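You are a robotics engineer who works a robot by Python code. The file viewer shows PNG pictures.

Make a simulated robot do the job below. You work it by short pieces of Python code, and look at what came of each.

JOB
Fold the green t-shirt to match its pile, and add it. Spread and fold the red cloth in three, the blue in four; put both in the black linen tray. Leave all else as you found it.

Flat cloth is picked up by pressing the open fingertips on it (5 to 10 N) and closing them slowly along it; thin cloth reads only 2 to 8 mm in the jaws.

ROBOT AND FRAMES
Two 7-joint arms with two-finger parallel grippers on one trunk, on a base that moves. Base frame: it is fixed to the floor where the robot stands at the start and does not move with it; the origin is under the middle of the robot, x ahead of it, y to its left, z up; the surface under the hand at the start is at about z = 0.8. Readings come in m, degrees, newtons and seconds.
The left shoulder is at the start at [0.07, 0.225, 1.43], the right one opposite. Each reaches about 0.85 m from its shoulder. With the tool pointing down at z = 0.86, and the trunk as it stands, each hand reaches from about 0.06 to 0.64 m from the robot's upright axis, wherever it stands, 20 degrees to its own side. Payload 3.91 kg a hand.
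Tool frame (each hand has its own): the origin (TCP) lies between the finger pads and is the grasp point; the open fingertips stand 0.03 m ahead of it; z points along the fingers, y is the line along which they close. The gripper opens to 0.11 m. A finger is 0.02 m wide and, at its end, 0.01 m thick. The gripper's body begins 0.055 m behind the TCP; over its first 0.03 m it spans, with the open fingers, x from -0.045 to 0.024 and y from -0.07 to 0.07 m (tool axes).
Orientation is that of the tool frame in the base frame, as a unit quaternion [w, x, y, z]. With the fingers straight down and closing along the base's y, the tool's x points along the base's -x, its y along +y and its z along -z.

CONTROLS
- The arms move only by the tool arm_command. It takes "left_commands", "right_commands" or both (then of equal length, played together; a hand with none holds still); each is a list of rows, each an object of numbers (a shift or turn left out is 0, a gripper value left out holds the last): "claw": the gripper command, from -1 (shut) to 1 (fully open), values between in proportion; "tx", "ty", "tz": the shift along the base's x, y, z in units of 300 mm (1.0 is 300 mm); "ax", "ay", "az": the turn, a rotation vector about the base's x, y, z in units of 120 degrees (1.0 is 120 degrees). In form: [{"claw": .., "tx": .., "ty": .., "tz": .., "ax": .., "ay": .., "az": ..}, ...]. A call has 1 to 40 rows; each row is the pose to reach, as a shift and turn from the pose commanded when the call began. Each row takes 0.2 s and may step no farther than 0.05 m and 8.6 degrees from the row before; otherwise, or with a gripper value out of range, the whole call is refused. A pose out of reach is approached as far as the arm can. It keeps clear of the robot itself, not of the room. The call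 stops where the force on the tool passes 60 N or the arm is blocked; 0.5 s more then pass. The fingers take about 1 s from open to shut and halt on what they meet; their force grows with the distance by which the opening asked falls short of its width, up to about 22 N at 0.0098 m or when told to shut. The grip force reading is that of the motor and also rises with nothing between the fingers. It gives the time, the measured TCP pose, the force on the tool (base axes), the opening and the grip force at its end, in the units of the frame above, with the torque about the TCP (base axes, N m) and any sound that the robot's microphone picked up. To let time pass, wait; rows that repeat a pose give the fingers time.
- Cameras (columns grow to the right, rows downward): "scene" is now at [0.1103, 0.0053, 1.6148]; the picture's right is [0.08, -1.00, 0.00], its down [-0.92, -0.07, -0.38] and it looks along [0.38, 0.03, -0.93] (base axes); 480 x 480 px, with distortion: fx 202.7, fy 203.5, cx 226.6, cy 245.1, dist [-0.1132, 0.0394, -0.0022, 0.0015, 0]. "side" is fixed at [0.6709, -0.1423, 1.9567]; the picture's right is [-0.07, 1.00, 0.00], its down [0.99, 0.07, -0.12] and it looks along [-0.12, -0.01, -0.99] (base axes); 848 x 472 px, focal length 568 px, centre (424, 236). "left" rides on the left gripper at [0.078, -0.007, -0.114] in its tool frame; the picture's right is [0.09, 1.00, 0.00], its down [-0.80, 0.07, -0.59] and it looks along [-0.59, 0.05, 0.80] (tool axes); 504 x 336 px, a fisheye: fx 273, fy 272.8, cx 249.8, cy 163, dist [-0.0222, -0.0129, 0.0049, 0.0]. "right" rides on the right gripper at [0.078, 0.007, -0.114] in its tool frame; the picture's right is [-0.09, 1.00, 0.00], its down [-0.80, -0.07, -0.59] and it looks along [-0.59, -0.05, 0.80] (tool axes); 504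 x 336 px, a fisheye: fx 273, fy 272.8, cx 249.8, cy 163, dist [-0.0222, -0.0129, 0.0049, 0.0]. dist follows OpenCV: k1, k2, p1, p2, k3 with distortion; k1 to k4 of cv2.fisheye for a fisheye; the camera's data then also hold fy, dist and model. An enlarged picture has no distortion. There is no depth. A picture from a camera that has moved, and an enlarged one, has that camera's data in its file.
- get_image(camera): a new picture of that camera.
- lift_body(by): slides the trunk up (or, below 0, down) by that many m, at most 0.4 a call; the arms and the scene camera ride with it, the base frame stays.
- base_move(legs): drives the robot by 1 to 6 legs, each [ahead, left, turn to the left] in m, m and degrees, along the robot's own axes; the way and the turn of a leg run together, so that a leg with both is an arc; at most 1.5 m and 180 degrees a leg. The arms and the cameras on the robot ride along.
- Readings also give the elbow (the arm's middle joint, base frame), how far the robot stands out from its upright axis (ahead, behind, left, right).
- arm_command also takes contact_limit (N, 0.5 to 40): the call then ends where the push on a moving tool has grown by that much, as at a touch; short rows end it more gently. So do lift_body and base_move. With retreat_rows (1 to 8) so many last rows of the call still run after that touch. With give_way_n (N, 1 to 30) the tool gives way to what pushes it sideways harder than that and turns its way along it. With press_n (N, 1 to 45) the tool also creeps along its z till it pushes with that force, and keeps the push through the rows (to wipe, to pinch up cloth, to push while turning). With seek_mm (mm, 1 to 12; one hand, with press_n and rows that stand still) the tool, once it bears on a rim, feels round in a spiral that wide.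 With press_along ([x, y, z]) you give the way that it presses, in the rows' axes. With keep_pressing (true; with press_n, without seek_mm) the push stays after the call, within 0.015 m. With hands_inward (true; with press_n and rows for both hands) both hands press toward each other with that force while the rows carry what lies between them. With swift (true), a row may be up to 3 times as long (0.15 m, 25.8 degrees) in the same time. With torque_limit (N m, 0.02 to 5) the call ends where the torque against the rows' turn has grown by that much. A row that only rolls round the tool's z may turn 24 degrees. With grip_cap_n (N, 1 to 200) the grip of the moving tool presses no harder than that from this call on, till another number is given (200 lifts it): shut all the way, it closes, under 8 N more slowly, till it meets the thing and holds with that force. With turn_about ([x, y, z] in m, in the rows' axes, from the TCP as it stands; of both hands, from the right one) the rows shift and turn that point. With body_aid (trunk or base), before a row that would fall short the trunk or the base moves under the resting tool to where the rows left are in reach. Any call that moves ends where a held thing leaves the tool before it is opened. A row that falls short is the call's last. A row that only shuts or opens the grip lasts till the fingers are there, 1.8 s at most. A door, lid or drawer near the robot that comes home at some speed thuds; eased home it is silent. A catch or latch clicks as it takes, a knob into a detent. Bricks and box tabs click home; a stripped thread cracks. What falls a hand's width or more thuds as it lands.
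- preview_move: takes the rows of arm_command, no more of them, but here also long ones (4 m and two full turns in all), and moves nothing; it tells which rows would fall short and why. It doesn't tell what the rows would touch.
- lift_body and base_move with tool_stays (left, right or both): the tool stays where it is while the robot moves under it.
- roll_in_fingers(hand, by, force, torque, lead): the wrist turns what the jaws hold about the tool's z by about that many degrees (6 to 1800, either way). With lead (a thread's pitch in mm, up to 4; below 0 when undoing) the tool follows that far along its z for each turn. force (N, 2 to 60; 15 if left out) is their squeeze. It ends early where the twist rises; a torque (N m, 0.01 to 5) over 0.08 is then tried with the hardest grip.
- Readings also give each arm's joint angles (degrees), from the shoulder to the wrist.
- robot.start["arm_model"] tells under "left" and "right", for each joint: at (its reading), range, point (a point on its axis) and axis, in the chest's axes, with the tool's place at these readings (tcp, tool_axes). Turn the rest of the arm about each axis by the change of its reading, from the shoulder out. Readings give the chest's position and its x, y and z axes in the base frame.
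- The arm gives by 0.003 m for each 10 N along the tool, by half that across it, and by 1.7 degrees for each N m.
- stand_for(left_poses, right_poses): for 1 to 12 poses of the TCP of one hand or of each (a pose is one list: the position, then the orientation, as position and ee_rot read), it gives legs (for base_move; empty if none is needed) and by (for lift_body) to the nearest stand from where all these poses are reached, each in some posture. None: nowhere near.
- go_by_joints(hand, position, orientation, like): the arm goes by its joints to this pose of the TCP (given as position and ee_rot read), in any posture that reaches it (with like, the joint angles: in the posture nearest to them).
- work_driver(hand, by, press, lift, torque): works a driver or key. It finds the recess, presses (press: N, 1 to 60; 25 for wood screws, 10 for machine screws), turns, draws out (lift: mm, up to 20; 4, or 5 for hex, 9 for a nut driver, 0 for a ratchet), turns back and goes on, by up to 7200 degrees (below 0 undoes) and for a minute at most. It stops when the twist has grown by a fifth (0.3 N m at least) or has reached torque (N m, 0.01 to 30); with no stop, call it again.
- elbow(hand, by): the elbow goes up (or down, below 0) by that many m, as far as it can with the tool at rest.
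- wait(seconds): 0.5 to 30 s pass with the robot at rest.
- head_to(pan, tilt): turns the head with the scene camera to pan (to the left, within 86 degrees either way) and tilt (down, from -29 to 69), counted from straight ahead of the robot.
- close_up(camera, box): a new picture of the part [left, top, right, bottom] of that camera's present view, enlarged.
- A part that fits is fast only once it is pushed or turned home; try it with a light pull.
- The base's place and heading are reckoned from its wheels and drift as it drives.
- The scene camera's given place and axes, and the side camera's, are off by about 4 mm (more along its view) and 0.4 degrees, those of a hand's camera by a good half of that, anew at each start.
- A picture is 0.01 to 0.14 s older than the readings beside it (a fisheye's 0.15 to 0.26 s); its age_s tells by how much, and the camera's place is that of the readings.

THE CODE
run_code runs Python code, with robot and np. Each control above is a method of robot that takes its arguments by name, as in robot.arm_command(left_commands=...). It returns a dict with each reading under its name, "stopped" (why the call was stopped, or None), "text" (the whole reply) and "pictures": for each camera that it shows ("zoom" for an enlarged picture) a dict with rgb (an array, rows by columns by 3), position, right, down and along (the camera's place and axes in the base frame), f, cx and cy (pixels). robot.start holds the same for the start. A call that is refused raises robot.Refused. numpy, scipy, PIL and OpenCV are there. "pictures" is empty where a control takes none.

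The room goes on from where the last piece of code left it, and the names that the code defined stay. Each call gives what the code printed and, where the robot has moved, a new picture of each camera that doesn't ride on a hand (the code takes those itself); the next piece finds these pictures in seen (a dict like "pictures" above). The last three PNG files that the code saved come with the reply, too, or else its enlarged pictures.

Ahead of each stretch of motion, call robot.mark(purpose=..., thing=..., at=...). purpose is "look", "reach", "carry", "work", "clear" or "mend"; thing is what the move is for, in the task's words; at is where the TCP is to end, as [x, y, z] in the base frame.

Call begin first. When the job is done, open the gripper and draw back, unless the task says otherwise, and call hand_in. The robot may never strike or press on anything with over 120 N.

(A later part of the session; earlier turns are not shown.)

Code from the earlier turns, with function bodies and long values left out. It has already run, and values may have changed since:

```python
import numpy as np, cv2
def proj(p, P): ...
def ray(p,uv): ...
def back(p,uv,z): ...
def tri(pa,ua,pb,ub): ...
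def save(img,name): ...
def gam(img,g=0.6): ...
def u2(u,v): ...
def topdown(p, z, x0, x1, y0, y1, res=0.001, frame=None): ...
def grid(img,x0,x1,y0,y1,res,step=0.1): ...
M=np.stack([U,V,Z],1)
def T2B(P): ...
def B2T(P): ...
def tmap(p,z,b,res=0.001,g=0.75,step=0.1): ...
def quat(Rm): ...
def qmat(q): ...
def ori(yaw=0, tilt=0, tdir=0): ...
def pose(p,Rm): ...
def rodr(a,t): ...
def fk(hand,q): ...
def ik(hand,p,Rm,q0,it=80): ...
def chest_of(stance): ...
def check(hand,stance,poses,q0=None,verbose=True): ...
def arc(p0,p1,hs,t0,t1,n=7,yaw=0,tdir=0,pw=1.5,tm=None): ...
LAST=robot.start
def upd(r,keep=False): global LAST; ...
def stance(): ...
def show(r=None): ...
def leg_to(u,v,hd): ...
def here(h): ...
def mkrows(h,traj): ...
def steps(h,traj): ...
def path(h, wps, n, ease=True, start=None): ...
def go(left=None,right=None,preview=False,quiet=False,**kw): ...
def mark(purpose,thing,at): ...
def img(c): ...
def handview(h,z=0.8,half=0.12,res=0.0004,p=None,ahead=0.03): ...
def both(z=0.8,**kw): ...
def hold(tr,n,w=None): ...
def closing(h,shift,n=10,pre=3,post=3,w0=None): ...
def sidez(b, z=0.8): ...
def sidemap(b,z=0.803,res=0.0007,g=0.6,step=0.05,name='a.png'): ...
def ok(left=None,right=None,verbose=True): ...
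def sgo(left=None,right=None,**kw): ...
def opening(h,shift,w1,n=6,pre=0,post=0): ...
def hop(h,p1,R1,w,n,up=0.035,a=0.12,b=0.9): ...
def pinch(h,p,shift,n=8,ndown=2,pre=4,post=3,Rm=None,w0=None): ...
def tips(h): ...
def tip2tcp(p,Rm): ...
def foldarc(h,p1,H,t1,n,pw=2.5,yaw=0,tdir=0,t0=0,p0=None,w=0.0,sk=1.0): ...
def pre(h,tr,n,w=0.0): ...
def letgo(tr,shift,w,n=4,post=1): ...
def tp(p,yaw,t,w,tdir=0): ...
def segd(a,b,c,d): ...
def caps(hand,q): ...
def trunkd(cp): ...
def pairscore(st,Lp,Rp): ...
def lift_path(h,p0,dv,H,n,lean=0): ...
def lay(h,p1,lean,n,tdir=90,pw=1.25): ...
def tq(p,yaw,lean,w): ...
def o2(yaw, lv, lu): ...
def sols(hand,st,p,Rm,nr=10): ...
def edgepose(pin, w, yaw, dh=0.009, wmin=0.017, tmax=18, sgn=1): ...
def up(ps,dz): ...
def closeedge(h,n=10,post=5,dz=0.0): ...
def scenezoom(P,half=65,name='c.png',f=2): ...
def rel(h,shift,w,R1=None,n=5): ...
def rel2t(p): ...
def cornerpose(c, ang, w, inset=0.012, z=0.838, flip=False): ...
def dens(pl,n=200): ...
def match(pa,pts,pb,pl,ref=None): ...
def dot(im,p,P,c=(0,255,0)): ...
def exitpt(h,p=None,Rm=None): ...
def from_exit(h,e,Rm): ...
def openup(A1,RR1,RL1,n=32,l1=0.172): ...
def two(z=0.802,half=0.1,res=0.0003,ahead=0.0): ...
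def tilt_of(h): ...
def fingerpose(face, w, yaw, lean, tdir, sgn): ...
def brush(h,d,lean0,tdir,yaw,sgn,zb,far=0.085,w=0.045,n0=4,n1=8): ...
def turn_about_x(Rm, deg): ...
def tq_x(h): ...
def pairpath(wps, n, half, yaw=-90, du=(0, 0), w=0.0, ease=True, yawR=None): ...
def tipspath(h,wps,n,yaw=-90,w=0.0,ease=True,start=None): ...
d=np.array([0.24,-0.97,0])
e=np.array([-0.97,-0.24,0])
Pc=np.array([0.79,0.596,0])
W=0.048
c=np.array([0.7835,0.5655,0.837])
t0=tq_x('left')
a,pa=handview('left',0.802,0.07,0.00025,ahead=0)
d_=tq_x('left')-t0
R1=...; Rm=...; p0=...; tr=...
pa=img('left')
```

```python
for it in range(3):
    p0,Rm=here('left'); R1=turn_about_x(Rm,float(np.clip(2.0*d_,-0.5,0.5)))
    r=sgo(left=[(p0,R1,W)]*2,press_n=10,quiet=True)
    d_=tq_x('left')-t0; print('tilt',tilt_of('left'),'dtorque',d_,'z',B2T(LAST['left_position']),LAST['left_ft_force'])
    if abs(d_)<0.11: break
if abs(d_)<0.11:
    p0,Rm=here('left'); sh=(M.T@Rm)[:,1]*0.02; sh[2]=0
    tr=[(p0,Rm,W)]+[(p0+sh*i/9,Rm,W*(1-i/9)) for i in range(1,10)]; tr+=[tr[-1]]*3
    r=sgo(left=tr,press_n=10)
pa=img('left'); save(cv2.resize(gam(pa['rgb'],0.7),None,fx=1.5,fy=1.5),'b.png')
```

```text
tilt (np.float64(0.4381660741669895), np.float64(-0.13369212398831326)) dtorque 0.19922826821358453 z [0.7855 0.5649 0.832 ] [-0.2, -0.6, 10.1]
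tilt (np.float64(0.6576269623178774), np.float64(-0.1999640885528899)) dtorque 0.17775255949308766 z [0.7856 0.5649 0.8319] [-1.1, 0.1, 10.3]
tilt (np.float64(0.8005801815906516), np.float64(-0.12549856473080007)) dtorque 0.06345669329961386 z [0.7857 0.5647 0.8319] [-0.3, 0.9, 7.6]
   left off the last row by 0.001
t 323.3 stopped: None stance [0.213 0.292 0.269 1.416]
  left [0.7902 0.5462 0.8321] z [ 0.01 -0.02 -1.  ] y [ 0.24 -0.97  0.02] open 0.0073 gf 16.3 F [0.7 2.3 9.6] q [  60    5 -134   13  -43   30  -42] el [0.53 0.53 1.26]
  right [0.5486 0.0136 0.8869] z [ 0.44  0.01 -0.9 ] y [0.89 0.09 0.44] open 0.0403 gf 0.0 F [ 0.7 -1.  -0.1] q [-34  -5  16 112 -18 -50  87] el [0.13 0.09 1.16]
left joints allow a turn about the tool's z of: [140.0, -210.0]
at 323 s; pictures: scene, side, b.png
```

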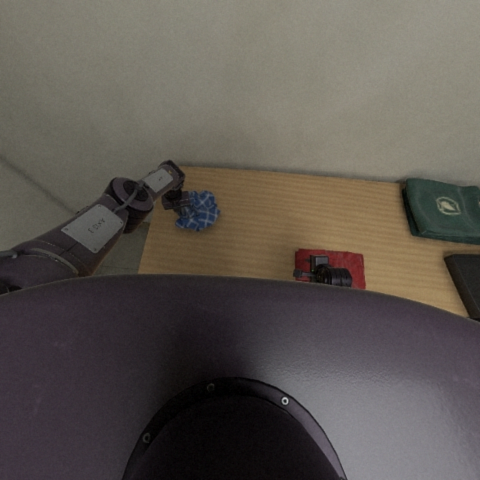

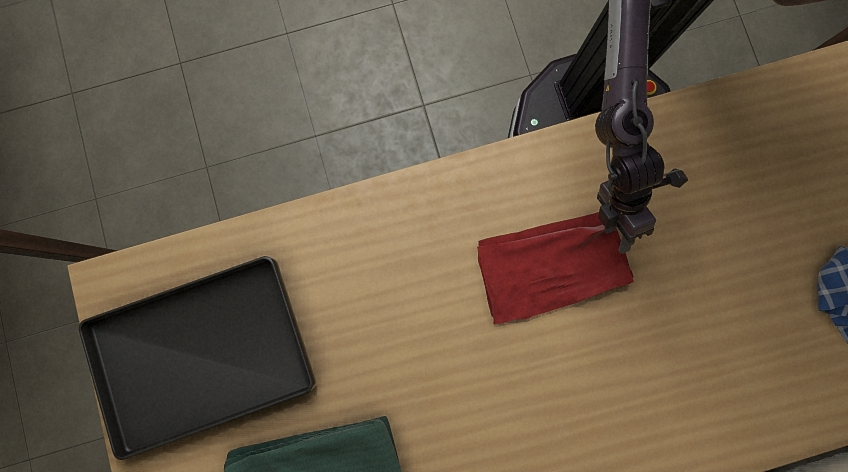

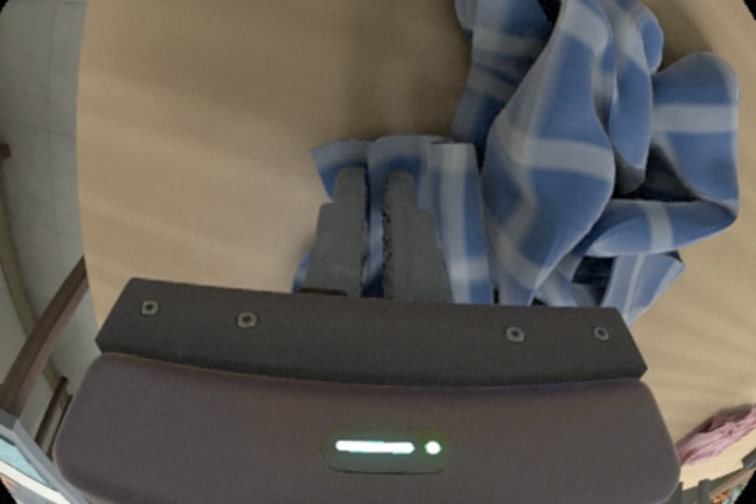

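```python
tr=path('left',[((0.785,0.54,0.90),ori(-160),0.0),((0.76,0.50,1.08),ori(-130),0.0),((0.70,0.45,1.21),ori(-102,4,0),0.0),((0.64,0.42,1.25),ori(-90,8,0),0.0)],20)
mark('work','blue cloth',tr[-1][0])
r=sgo(left=tr)
PS=img('scene'); q=proj(PS,T2B((0.68,0.43,1.0))); print(q)
r=robot.close_up(camera='scene',box=[int(q[0]-60),int(q[1]-60),int(q[0]+60),int(q[1]+60)]); Z1=r['pictures']['zoom']; save(gam(Z1['rgb'],0.55),'a.png')
r=robot.close_up(camera='side',box=[728,170,848,330]); Z2=r['pictures']['zoom']; save(gam(Z2['rgb'],0.55),'b.png')
PL=img('left'); save(cv2.resize(gam(PL['rgb'],0.7),None,fx=1.5,fy=1.5),'c.png')
```

```text
left off the last row by 0.004
t 327.8 stopped: None stance [0.213 0.292 0.269 1.416]
  left [0.6378 0.4189 1.2469] z [ 0.13 -0.   -0.99] y [ 0.99 -0.    0.13] open 0.0032 gf 7.9 F [ 1.3 -0.6 -0.6] q [ 128   35 -115  120  -72   18   82] el [0.48 0.68 1.57]
  right [0.5493 0.014  0.8867] z [ 0.44  0.01 -0.9 ] y [0.89 0.09 0.44] open 0.0403 gf 0.1 F [ 0.4 -0.7 -1. ] q [-34  -5  16 112 -18 -50  87] el [0.13 0.09 1.16]
left joints allow a turn about the tool's z of: [260.0, -90.0]
[197.1021 212.4549]
at 329 s; pictures: scene, side, a.png, b.png, c.png
```

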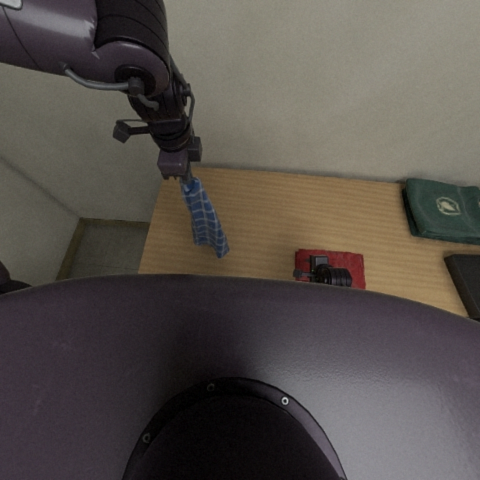

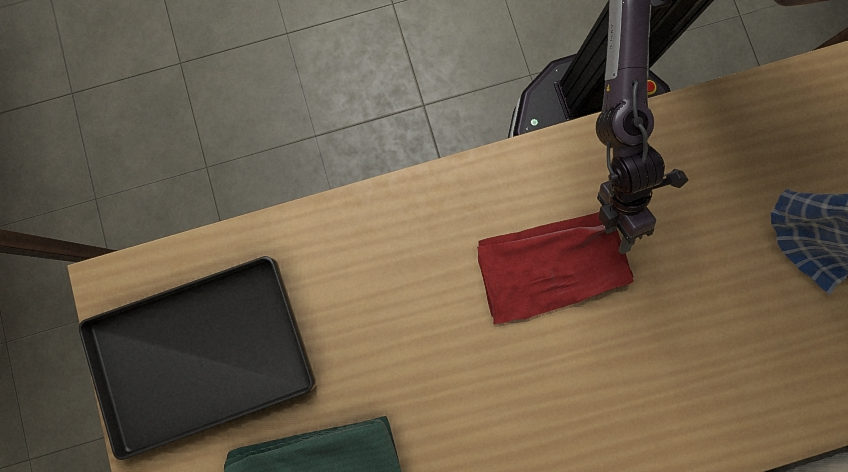

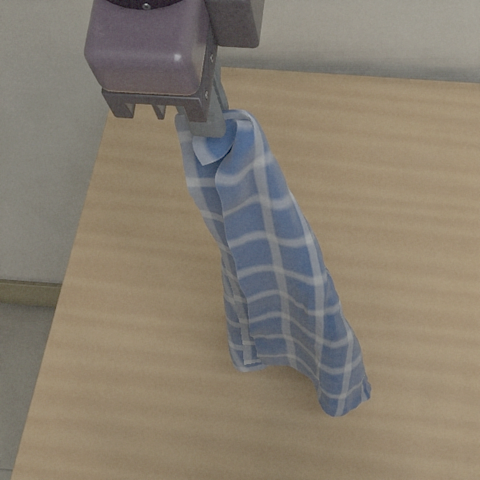

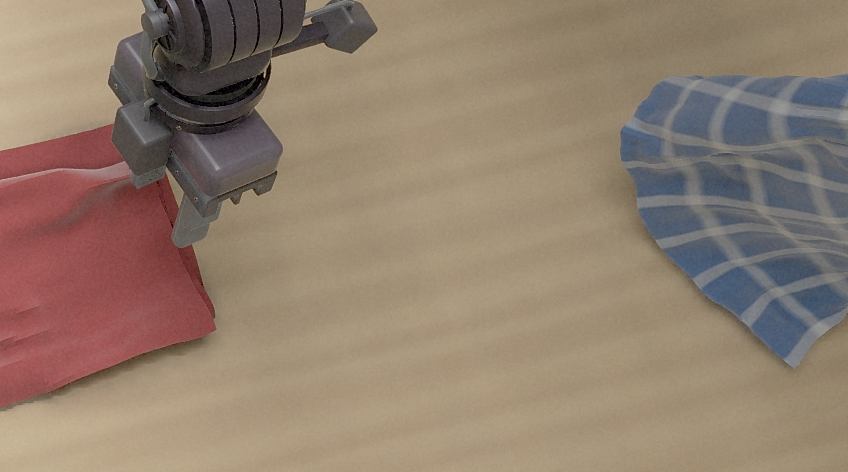

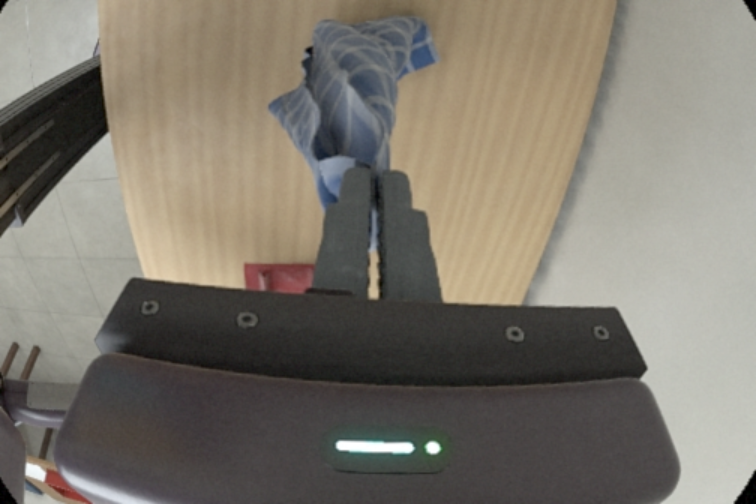

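```python
r=robot.close_up(camera='scene',box=[180,215,240,265]); Z4=r['pictures']['zoom']; save(cv2.resize(gam(Z4['rgb'],0.55),None,fx=1.5,fy=1.5),'a.png')
r=robot.close_up(camera='left',box=[165,0,315,150]); ZL=r['pictures']['zoom']; save(cv2.resize(gam(ZL['rgb'],0.6),None,fx=1.5,fy=1.5),'b.png')
print(Z4['rgb'].shape,ZL['rgb'].shape)
P,e=tri(PL,np.array((437,60))/1.5,Z2,(795-14,368+3)); print('far corner',B2T(P),e)
for uv in ((258,365),(240,371),(335,417),(372,398)):
    for uv2 in ((268,105),(315,25),(303,52),(437,60)):
        P,e=tri(Z1,uv,PL,np.array(uv2)/1.5)
        if e<0.02: print(uv,uv2,B2T(P),e)
```

```text
(480, 480, 3) (504, 504, 3)
far corner [0.7835 0.4043 0.8235] 0.005283811886123539
(258, 365) (268, 105) [0.5716 0.3965 1.008 ] 0.019806322345695026
(258, 365) (315, 25) [0.622  0.4376 0.8534] 0.017518400033157678
(258, 365) (303, 52) [0.6051 0.4203 0.9089] 0.0012422786823448368
(240, 371) (315, 25) [0.6166 0.4462 0.8608] 0.0014517154664278151
(240, 371) (303, 52) [0.5996 0.4286 0.9187] 0.018437173655786124
(335, 417) (268, 105) [0.5659 0.3462 0.8794] 0.006360809977029013
at 330 s; pictures: a.png, b.png
```

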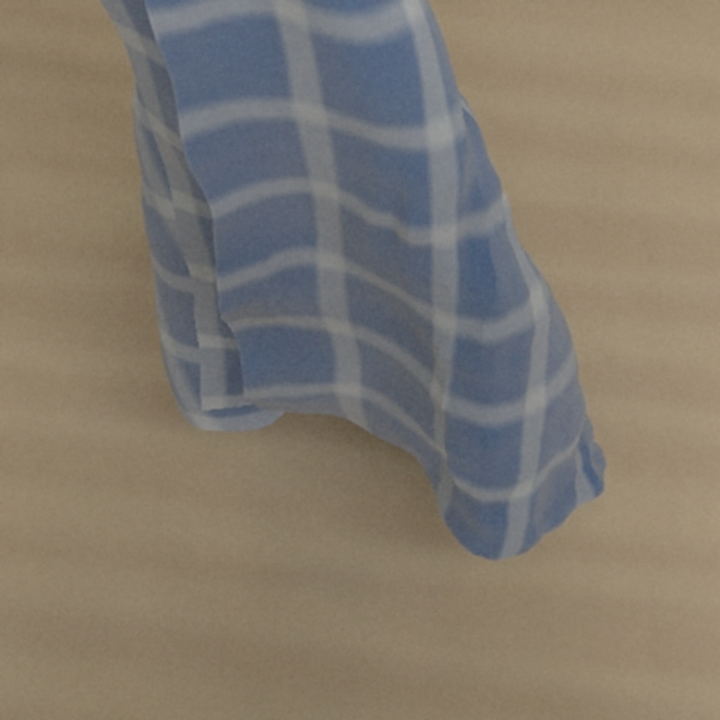

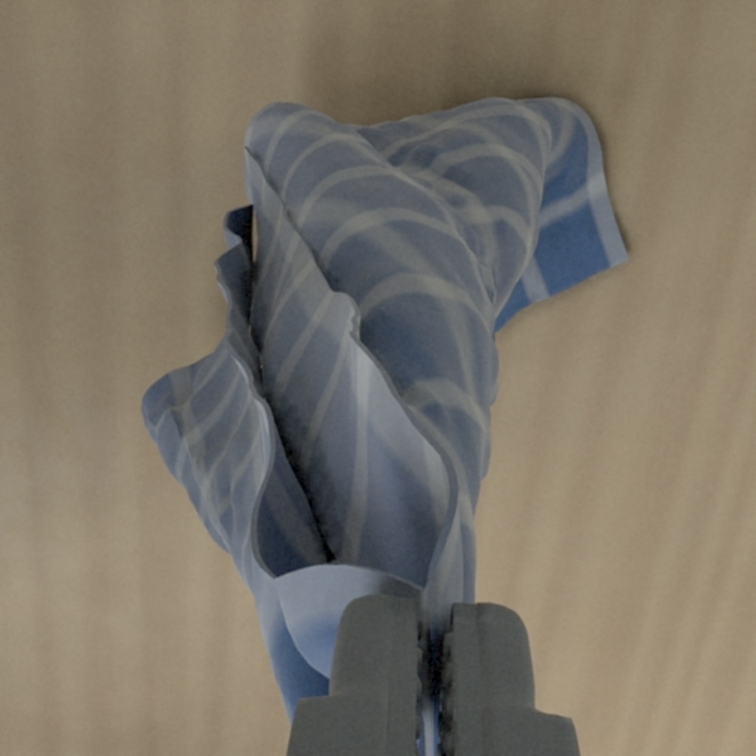

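```python
st=stance()
for (pu,pv) in ((0.66,0.32),(0.70,0.32),(0.68,0.26)):
    Lp=(np.array([pu,pv,1.25]),ori(0,8,0)); out=[]
    for az,t in ((0,70),(15,70),(30,70),(15,55)):
        out.append(round(pairscore(st,Lp,(np.array([pu-0.035,pv,0.925]),ori(az,t,az))),3))
    print(pu,pv,out)
for yw in (0,10,20):
    L=path('left',[((0.68,0.31,1.25),ori(yw,8,0),0.0)],18)
    Rg=ori(12,62,12); Rr=path('right',[((0.53,0.12,0.95),ori(-40,40,5),0.04),((0.53,0.275,0.975),Rg,0.035)],18)
    print(yw,ok(L,Rr))
```

```text
0.66 0.32 [-1, -1, -1, -1]
0.7 0.32 [np.float64(0.137), np.float64(0.13), np.float64(0.139), np.float64(0.144)]
0.68 0.26 [-1, -1, -1, -1]
0 True
left hand would fall short: row 17, 18 (row 17: joint 5, 7 at its end (1 is at the shoulder); short by 0.006 m and 5.0 degrees; another posture of the arm reaches the last pose; with body_aid the robot looks for a place from which the rows are in reach)
10 False
left hand would fall short: row 15, 16, 17, 18 (row 15: joint 5, 7 at its end (1 is at the shoulder); short by 0.006 m and 6.0 degrees; another posture of the arm reaches the last pose; with body_aid the robot looks for a place from which the rows are in reach)
20 False
at 330 s; pictures: scene, side
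```

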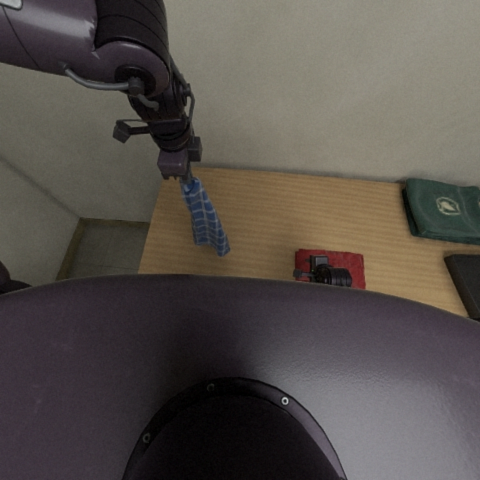

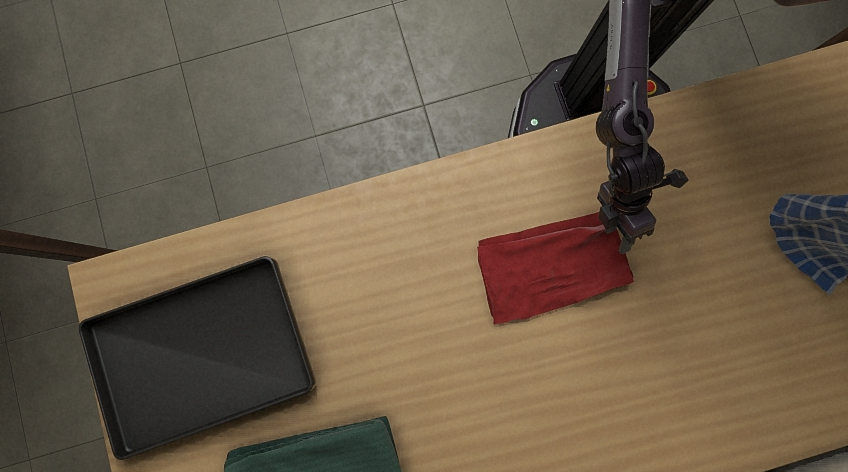

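```python
L=path('left',[((0.68,0.31,1.25),ori(0,8,0),0.0)],18)
Rg=ori(10,62,10); Rr=path('right',[((0.54,0.12,0.95),ori(-40,40,5),0.04),((0.55,0.255,0.975),Rg,0.035)],18)
mark('reach','blue cloth second corner',(0.67,0.275,0.92))
r=sgo(L,Rr)
robot.wait(seconds=0.5) if False else None
PS=img('scene'); q=proj(PS,T2B((0.68,0.30,0.95))); print(q)
r=robot.close_up(camera='scene',box=[int(q[0]-45),int(q[1]-50),int(q[0]+45),int(q[1]+40)]); Z1=r['pictures']['zoom']; save(cv2.resize(gam(Z1['rgb'],0.55),None,fx=1.5,fy=1.5),'a.png')
PR=img('right'); save(cv2.resize(gam(PR['rgb'],0.7),None,fx=1.7,fy=1.7),'b.png')
r=robot.close_up(camera='left',box=[165,0,335,170]); ZL=r['pictures']['zoom']; save(cv2.resize(gam(ZL['rgb'],0.6),None,fx=1.5,fy=1.5),'c.png')
```

```text
t 334.3 stopped: None stance [0.213 0.292 0.269 1.416]
  left [0.6803 0.3102 1.2492] z [ 0.14  0.   -0.99] y [-0.  1.  0.] open 0.0032 gf 8.4 F [-0.4 -0.1  0.7] q [ 117   15 -103   99  -79   16  173] el [0.54 0.58 1.54]
  right [0.55   0.2551 0.975 ] z [ 0.87  0.15 -0.47] y [-0.18  0.98 -0.  ] open 0.0343 gf 0.1 F [-0.4 -3.9 -1.3] q [-37  10 -40 112  33  -8  -8] el [0.11 0.03 1.17]
left joints allow a turn about the tool's z of: [360.0, 0.0]
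right joints allow a turn about the tool's z of: [100.0, -180.0]
[234.2223 222.0628]
at 336 s; pictures: scene, side, a.png, b.png, c.png
```

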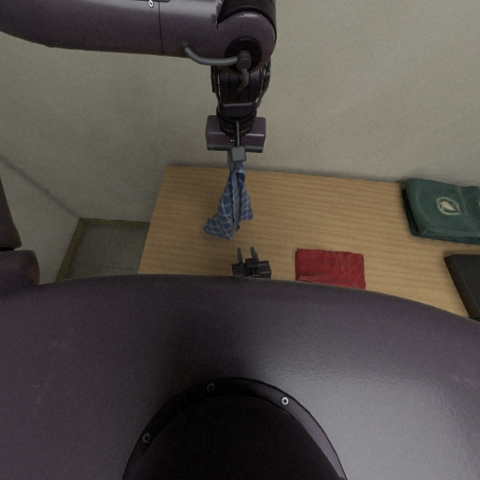

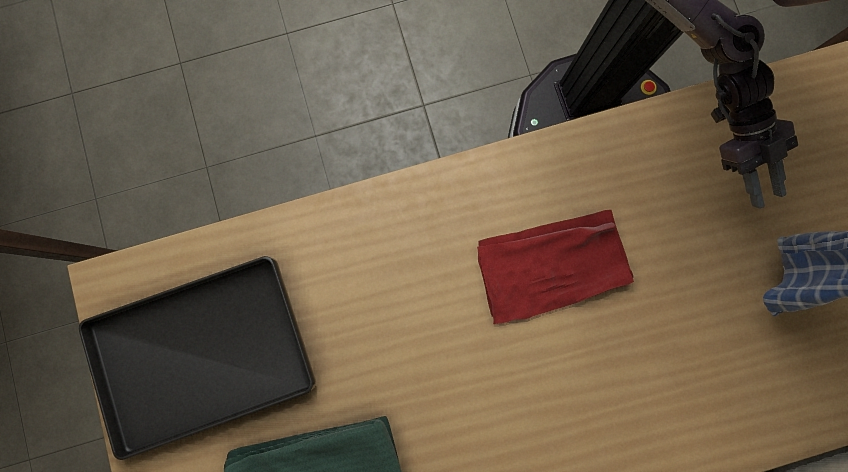

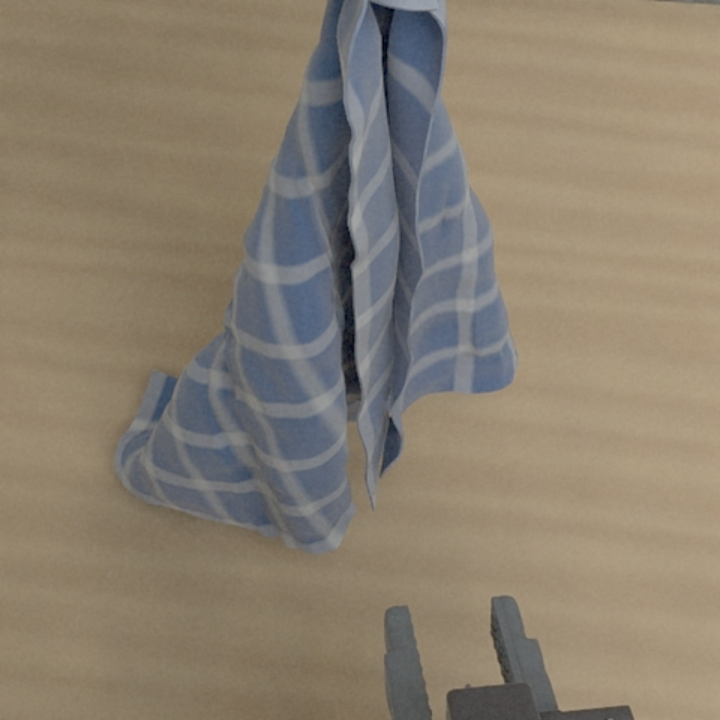

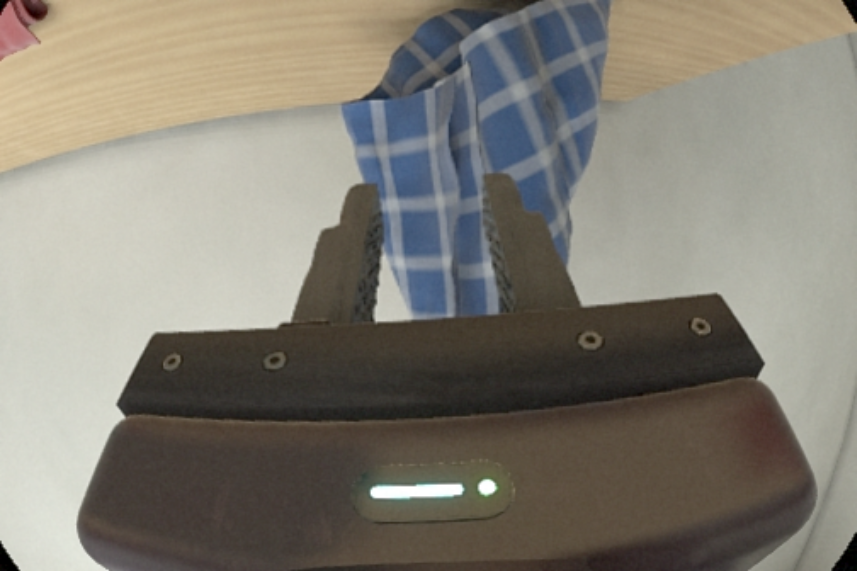

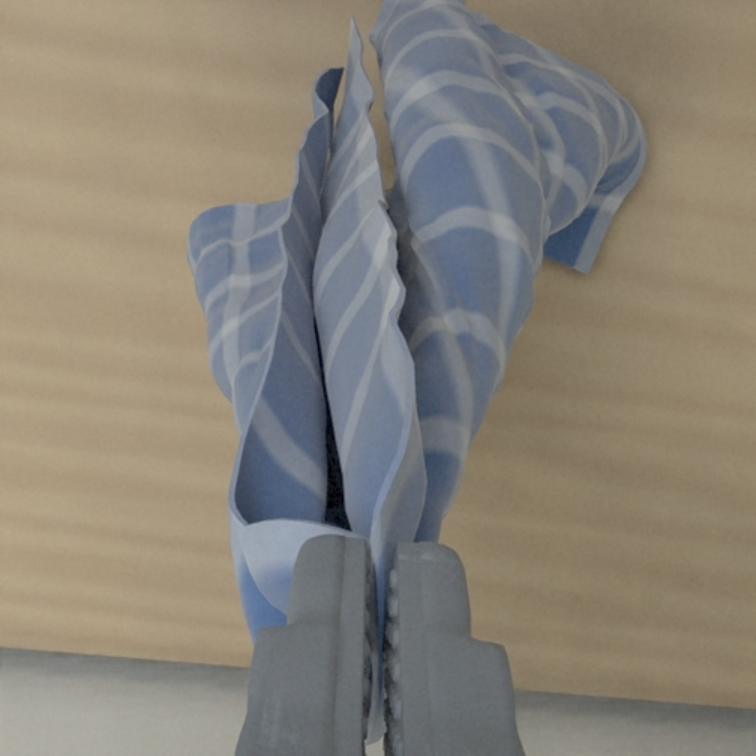

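```python
r=robot.close_up(camera='right',box=[195,0,345,190]); Z3=r['pictures']['zoom']; save(cv2.resize(gam(Z3['rgb'],0.6),None,fx=1.6,fy=1.6),'a.png')
r=robot.close_up(camera='side',box=[740,200,848,330]); Z2=r['pictures']['zoom']; save(gam(Z2['rgb'],0.55),'b.png')
for nm,a,b,c in (('R',(374,511),(352,17),(470,62)),('Q',(381,475),(343,68),(440,82))):
    for x,y in (((Z1,np.array(a)/1.5),(ZL,np.array(b)/1.5)),((Z1,np.array(a)/1.5),(PR,np.array(c)/1.7)),((ZL,np.array(b)/1.5),(PR,np.array(c)/1.7))):
        P,e=tri(x[0],x[1],y[0],y[1]); print(nm,B2T(P),round(e,4))
print(Z2['rgb'].shape,Z3['rgb'].shape)
```

```text
R [0.6712 0.2925 0.8532] 0.0064
R [0.6559 0.2956 0.881 ] 0.0127
R [0.6659 0.3003 0.8768] 0.0087
Q [0.6874 0.2902 0.8626] 0.0063
Q [0.6761 0.2878 0.8854] 0.0008
Q [0.6836 0.2918 0.883 ] 0.0042
(472, 848, 3) (504, 504, 3)
at 336 s; pictures: a.png, b.png
```

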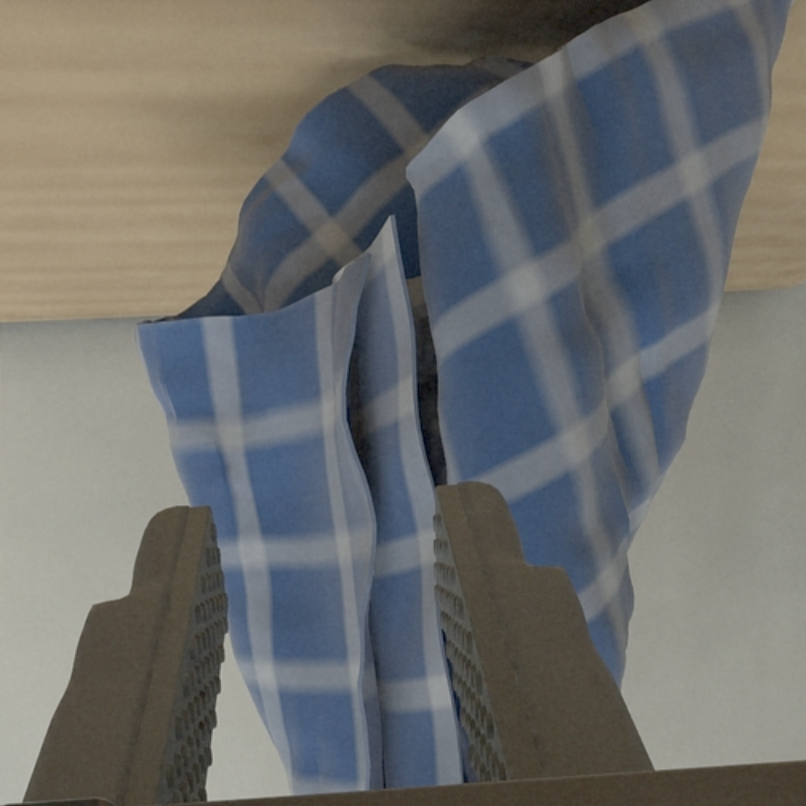

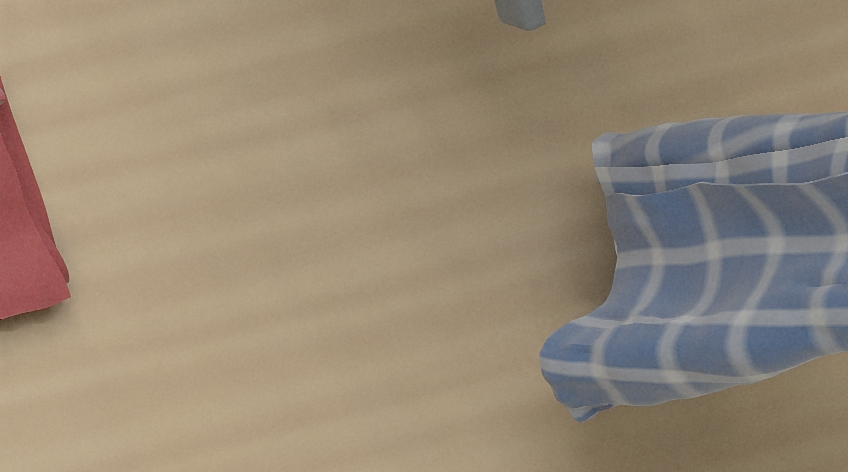

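```python
Q,e=tri(Z3,np.array((372,253))/1.6,ZL,np.array((343,68))/1.5); print('Q',B2T(Q),e)
R_,e=tri(Z3,np.array((392,214))/1.6,ZL,np.array((352,17))/1.5); print('R',B2T(R_),e)
print('Q side',B2T(tri(Z3,np.array((372,253))/1.6,Z2,(608-18,194+3))[0]),'R side',B2T(tri(Z3,np.array((392,214))/1.6,Z2,(597-18,168+3))[0]))
print('Q edge'); eQ=match(Z3,np.array([(355,320),(346,400),(360,460),(376,520),(372,600),(378,700),(385,780)])/1.6,ZL,np.array([(343,68),(325,72),(315,90),(322,105),(300,150),(295,195),(283,230),(285,275),(268,370),(240,445),(232,510)])/1.5,(Q,np.array((372,253))/1.6,np.array((343,68))/1.5))
print('R edge'); eR=match(Z3,np.array([(405,290),(415,370),(420,440),(435,520),(440,620),(455,720),(462,780)])/1.6,ZL,np.array([(352,17),(362,50),(372,100),(378,160),(387,205),(395,245),(403,290),(398,320),(413,370),(408,440),(380,500)])/1.5,(R_,np.array((392,214))/1.6,np.array((352,17))/1.5))
print('Q bottom edge'); match(Z3,np.array([(335,275),(325,287),(290,303),(215,317),(140,322)])/1.6,Z2,np.array([(608,194),(612,230),(617,255),(612,295),(575,318),(545,345),(541,360)]),(Q,np.array((372,253))/1.6,(608,194)));
```

```text
Q [0.6835 0.2954 0.8793] 0.003528336316269133
R [0.667  0.2977 0.8751] 0.0033430106277754475
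Q side [0.6761 0.2995 0.8836] R side [0.6621 0.302  0.8788]
Q edge
[221.875 200.   ] [221.  47.] [0.682 0.289 0.897] 0.0004
[216.25 250.  ] [214.  78.] [0.693 0.287 0.916] 0.0002
[225.  287.5] [215.  63.] [0.682 0.288 0.933] 0.0
[235. 325.] [217.  52.] [0.673 0.29  0.95 ] 0.0001
[232.5 375. ] [212.  81.] [0.681 0.289 0.972] 0.0002
[236.25 437.5 ] [207.  91.] [0.678 0.288 1.   ] 0.0
[240.625 487.5  ] [204.  96.] [0.675 0.288 1.022] 0.0001
R edge
[253.125 181.25 ] [270. 220.] [0.795 0.331 0.86 ] 0.0
[259.375 231.25 ] [271. 223.] [0.784 0.33  0.892] 0.0
[262.5 275. ] [239.  17.] [0.66  0.3   0.932] 0.0
[271.875 325.   ] [253.  87.] [0.687 0.309 0.951] 0.0
[275.  387.5] [239.  16.] [0.652 0.3   0.977] 0.0
[284.375 450.   ] [269. 205.] [0.722 0.321 1.016] 0.0
[288.75 487.5 ] [255. 106.] [0.676 0.31  1.025] 0.0
Q bottom edge
[209.375 171.875] [582. 278.] [0.716 0.291 0.876] 0.0001
[203.125 179.375] [581. 284.] [0.718 0.288 0.878] 0.0001
[181.25  189.375] [576. 318.] [0.734 0.279 0.878] 0.0001
[134.375 198.125] [539. 341.] [0.739 0.255 0.88 ] 0.0002
[ 87.5  201.25] [506. 382.] [0.755 0.231 0.878] 0.002
at 336 s; pictures: none, as the robot has not moved
```

```python
Rg=ori(10,62,10); zt=(M.T@Rg)[:,2]
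Ff=np.array([0.708,0.2955,0.897]); Fp=Ff-0.068*zt
pp=fingerpose(Fp,0.03,10,62,10,-1); print(pp[0])
tr=path('right',[(pp[0],Rg,0.03)],7)
mark('reach','blue cloth second corner',fingerpose(Ff,0.03,10,62,10,-1)[0])
r=sgo(right=tr)
r=robot.close_up(camera='right',box=[195,20,345,170]); Z3=r['pictures']['zoom']; im=gam(Z3['rgb'],0.6).copy()
c=B2T(LAST['right_position']); Rt=M.T@qmat(LAST['right_ee_rot']); w=LAST['right_opening']
for dz,col in ((0.0,(0,255,0)),(0.035,(255,0,255))):
    q=proj(Z3,T2B_all:=np.array([T2B(c+Rt@np.array([x,w/2+y,0.03+dz])) for x,y in ((-.01,0),(.01,0),(.01,.01),(-.01,.01))]))
    cv2.polylines(im,[np.int32(q)],True,col,1)
save(cv2.resize(im,None,fx=1.6,fy=1.6),'a.png')
PS=img('scene'); q=proj(PS,T2B((0.66,0.29,0.92)))
r=robot.close_up(camera='scene',box=[int(q[0]-25),int(q[1]-25),int(q[0]+25),int(q[1]+25)]); save(cv2.resize(gam(r['pictures']['zoom']['rgb'],0.55),None,fx=1.5,fy=1.5),'b.png')
r=robot.close_up(camera='left',box=[190,0,290,100]); save(cv2.resize(gam(r['pictures']['zoom']['rgb'],0.6),None,fx=1.4,fy=1.4),'c.png')
```

```text
[0.6254 0.2657 0.943 ]
t 337.9 stopped: None stance [0.213 0.292 0.269 1.416]
  left [0.6803 0.3109 1.2494] z [ 0.14  0.   -0.99] y [-0.  1.  0.] open 0.0032 gf 7.5 F [ 0.8 -0.1  0.1] q [ 117   16 -103   99  -79   16  173] el [0.54 0.58 1.54]
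  right [0.6255 0.2649 0.9422] z [ 0.87  0.15 -0.47] y [-0.18  0.98 -0.  ] open 0.0311 gf 0.0 F [-0.8 -1.3 -0.8] q [-25   5 -36 100  28 -12  -4] el [0.17 0.06 1.14]
right joints allow a turn about the tool's z of: [50.0, -240.0]
at 338 s; pictures: scene, side, a.png, b.png, c.png
```

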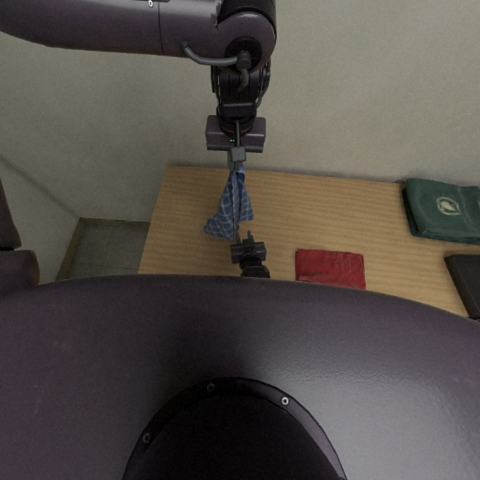

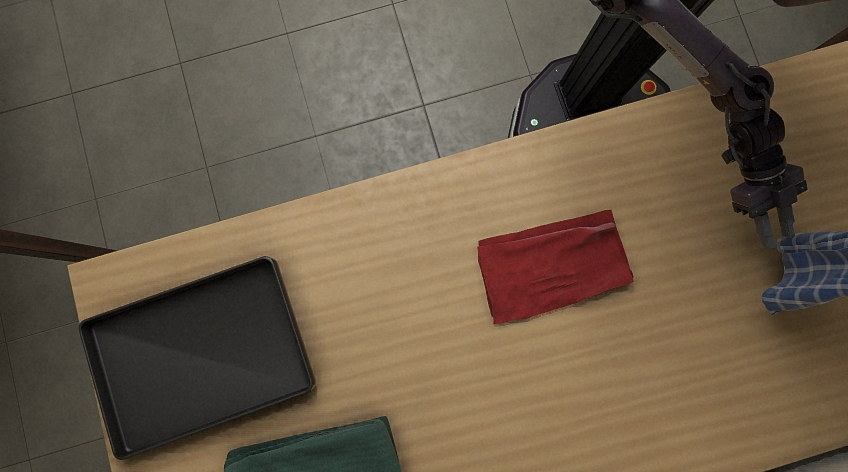

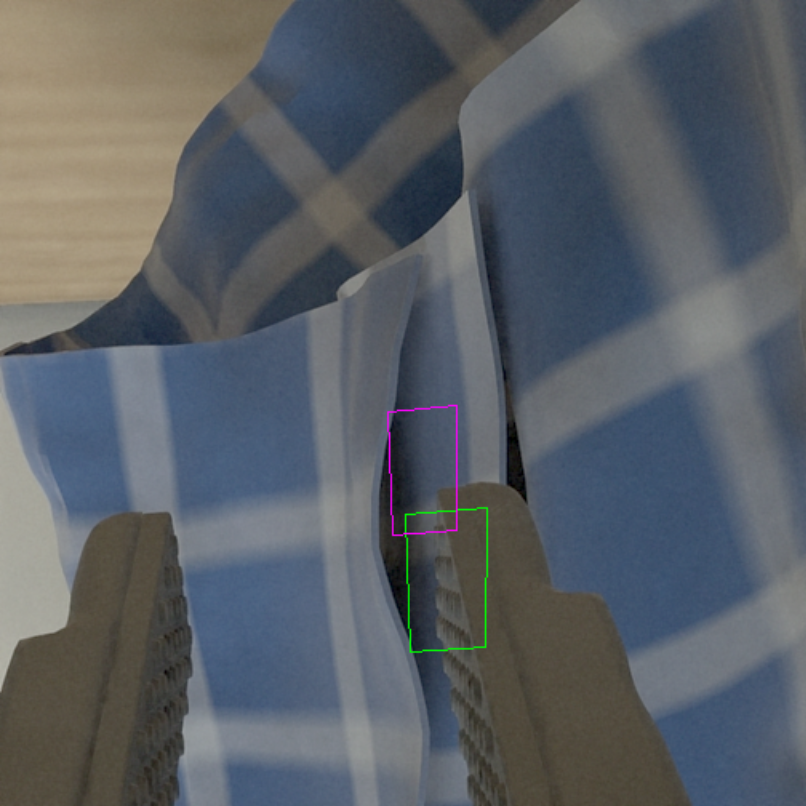

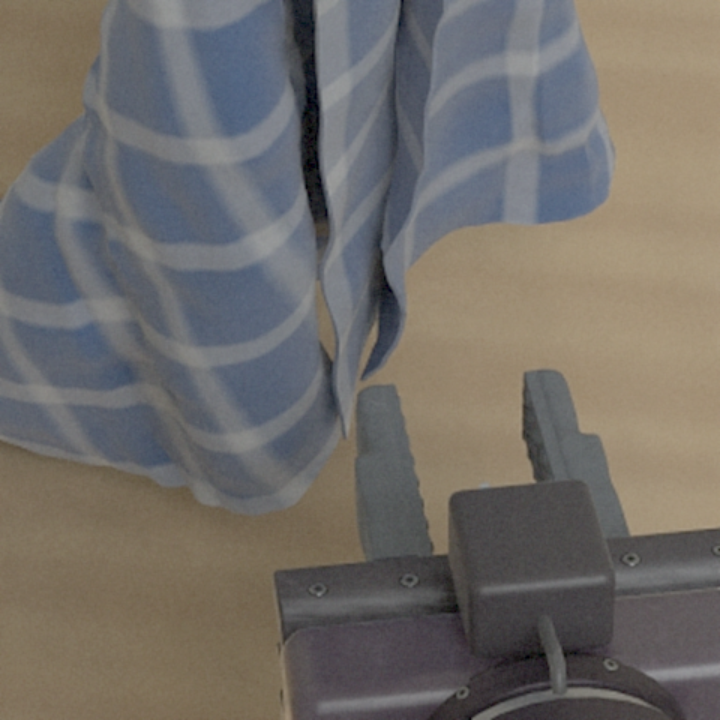

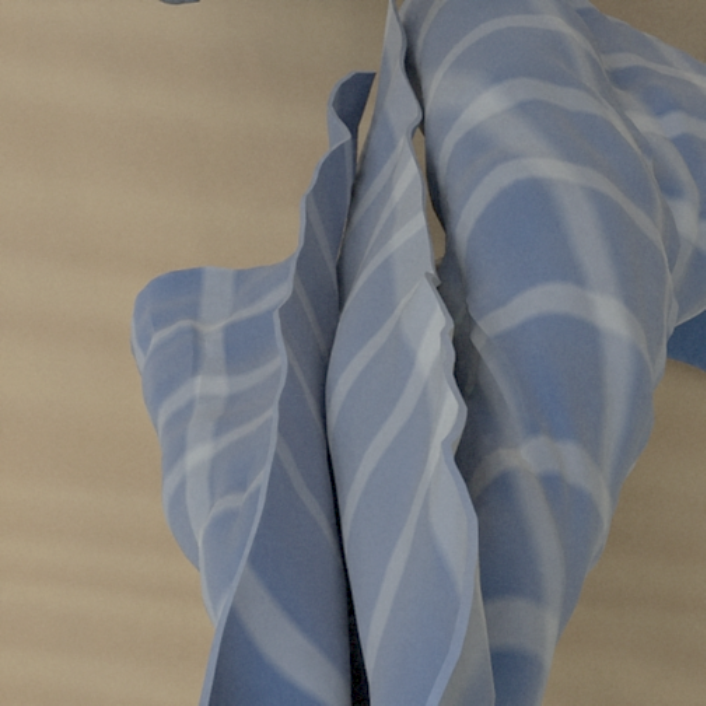

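```python
pg=fingerpose(Ff+np.array([0,-0.001,0]),0.031,10,62,10,-1)
p0=here('right')[0]
tr=path('right',[(p0+0.03*zt+np.array([0,-0.001,0]),Rg,0.031),(pg[0],Rg,0.031)],7)
r=sgo(right=tr)
r=robot.close_up(camera='right',box=[180,20,360,190]); save(cv2.resize(gam(r['pictures']['zoom']['rgb'],0.6),None,fx=1.4,fy=1.4),'a.png')
PS=img('scene'); q=proj(PS,T2B((0.69,0.29,0.92)))
r=robot.close_up(camera='scene',box=[int(q[0]-25),int(q[1]-25),int(q[0]+25),int(q[1]+25)]); save(cv2.resize(gam(r['pictures']['zoom']['rgb'],0.55),None,fx=1.5,fy=1.5),'b.png')
r=robot.close_up(camera='side',box=[735,225,835,325]); save(gam(r['pictures']['zoom']['rgb'],0.55),'c.png')
```

```text
t 339.7 stopped: None stance [0.213 0.292 0.269 1.416]
  left [0.6803 0.3109 1.2494] z [ 0.14  0.   -0.99] y [-0.  1.  0.] open 0.0032 gf 7.5 F [ 0.7 -0.1  0.1] q [ 117   16 -103  100  -79   16  173] el [0.54 0.58 1.54]
  right [0.6845 0.2737 0.9109] z [ 0.87  0.16 -0.47] y [-0.18  0.98 -0.  ] open 0.0311 gf 0.1 F [-0.2 -2.7 -1.6] q [-14   0 -33  86  24 -10   0] el [0.23 0.08 1.12]
right joints allow a turn about the tool's z of: [30.0, -280.0]
at 341 s; pictures: scene, side, a.png, b.png, c.png
```

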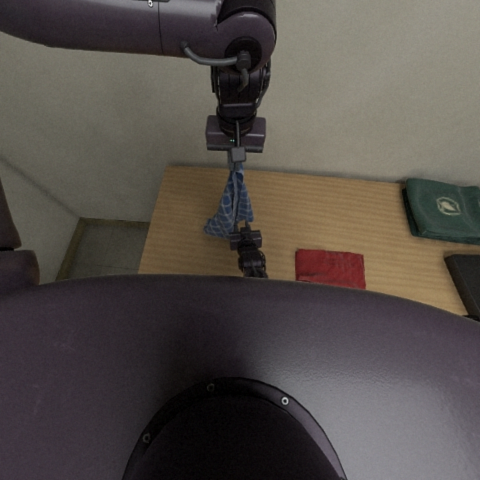

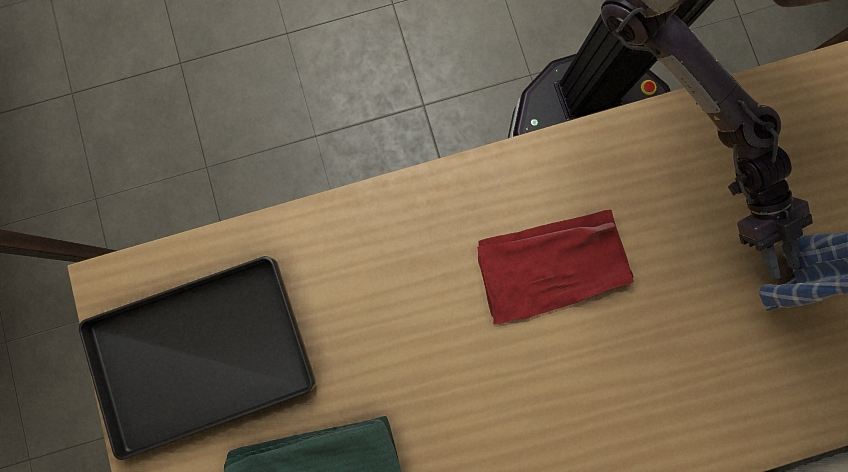

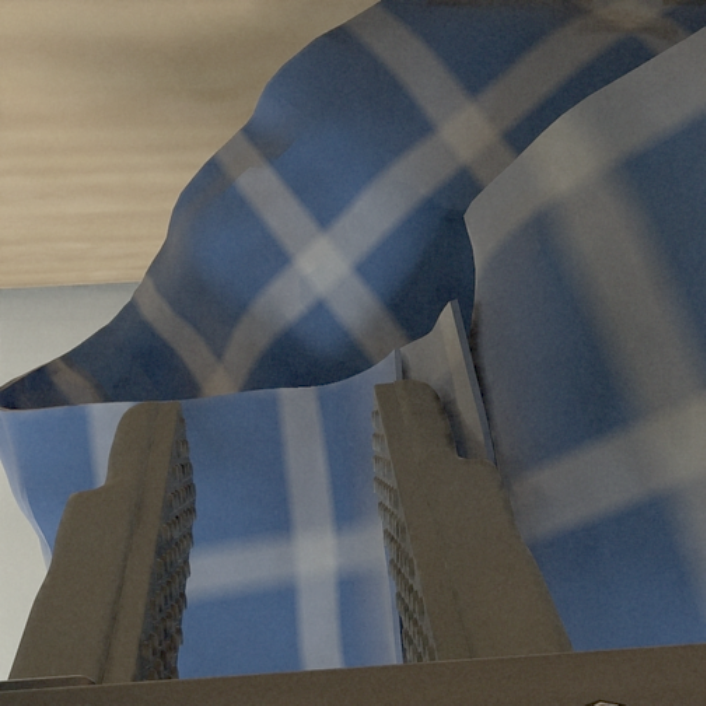

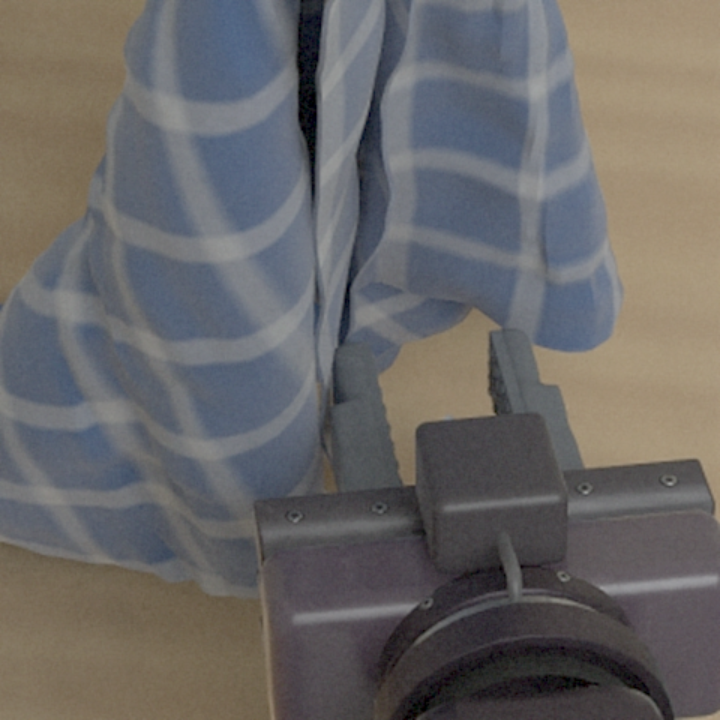

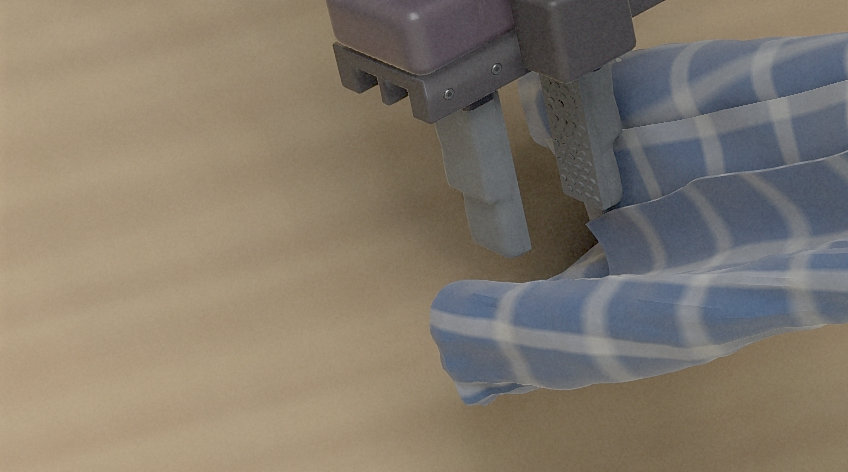

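```python
p0=here('right')[0]; yt=(M.T@Rg)[:,1]
tr=path('right',[(p0-0.034*zt,Rg,0.031),(p0-0.036*zt+0.016*yt,Rg,0.031)],7)
mark('mend','blue cloth second corner',tr[-1][0])
r=sgo(right=tr)
def views(P):
    r=robot.close_up(camera='right',box=[180,20,360,190]); Z3=r['pictures']['zoom']; save(cv2.resize(gam(Z3['rgb'],0.6),None,fx=1.4,fy=1.4),'a.png')
    PS=img('scene'); q=proj(PS,T2B(P))
    r=robot.close_up(camera='scene',box=[int(q[0]-25),int(q[1]-25),int(q[0]+25),int(q[1]+25)]); save(cv2.resize(gam(r['pictures']['zoom']['rgb'],0.55),None,fx=1.5,fy=1.5),'b.png')
    r=robot.close_up(camera='side',box=[735,225,835,325]); save(gam(r['pictures']['zoom']['rgb'],0.55),'c.png')
views((0.68,0.295,0.92))
```

```text
t 342.3 stopped: None stance [0.213 0.292 0.269 1.416]
  left [0.6803 0.3112 1.2494] z [ 0.14  0.   -0.99] y [-0.  1.  0.] open 0.0032 gf 7.9 F [0.8 0.  0.1] q [ 117   16 -103   99  -79   16  173] el [0.54 0.58 1.54]
  right [0.6505 0.2843 0.9275] z [ 0.87  0.16 -0.47] y [-0.18  0.98 -0.  ] open 0.0311 gf 0.1 F [ 0.3 -3.8 -1.2] q [-19   1 -36  92  27 -10  -4] el [0.2  0.08 1.13]
right joints allow a turn about the tool's z of: [40.0, -260.0]
at 343 s; pictures: scene, side, a.png, b.png, c.png
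```

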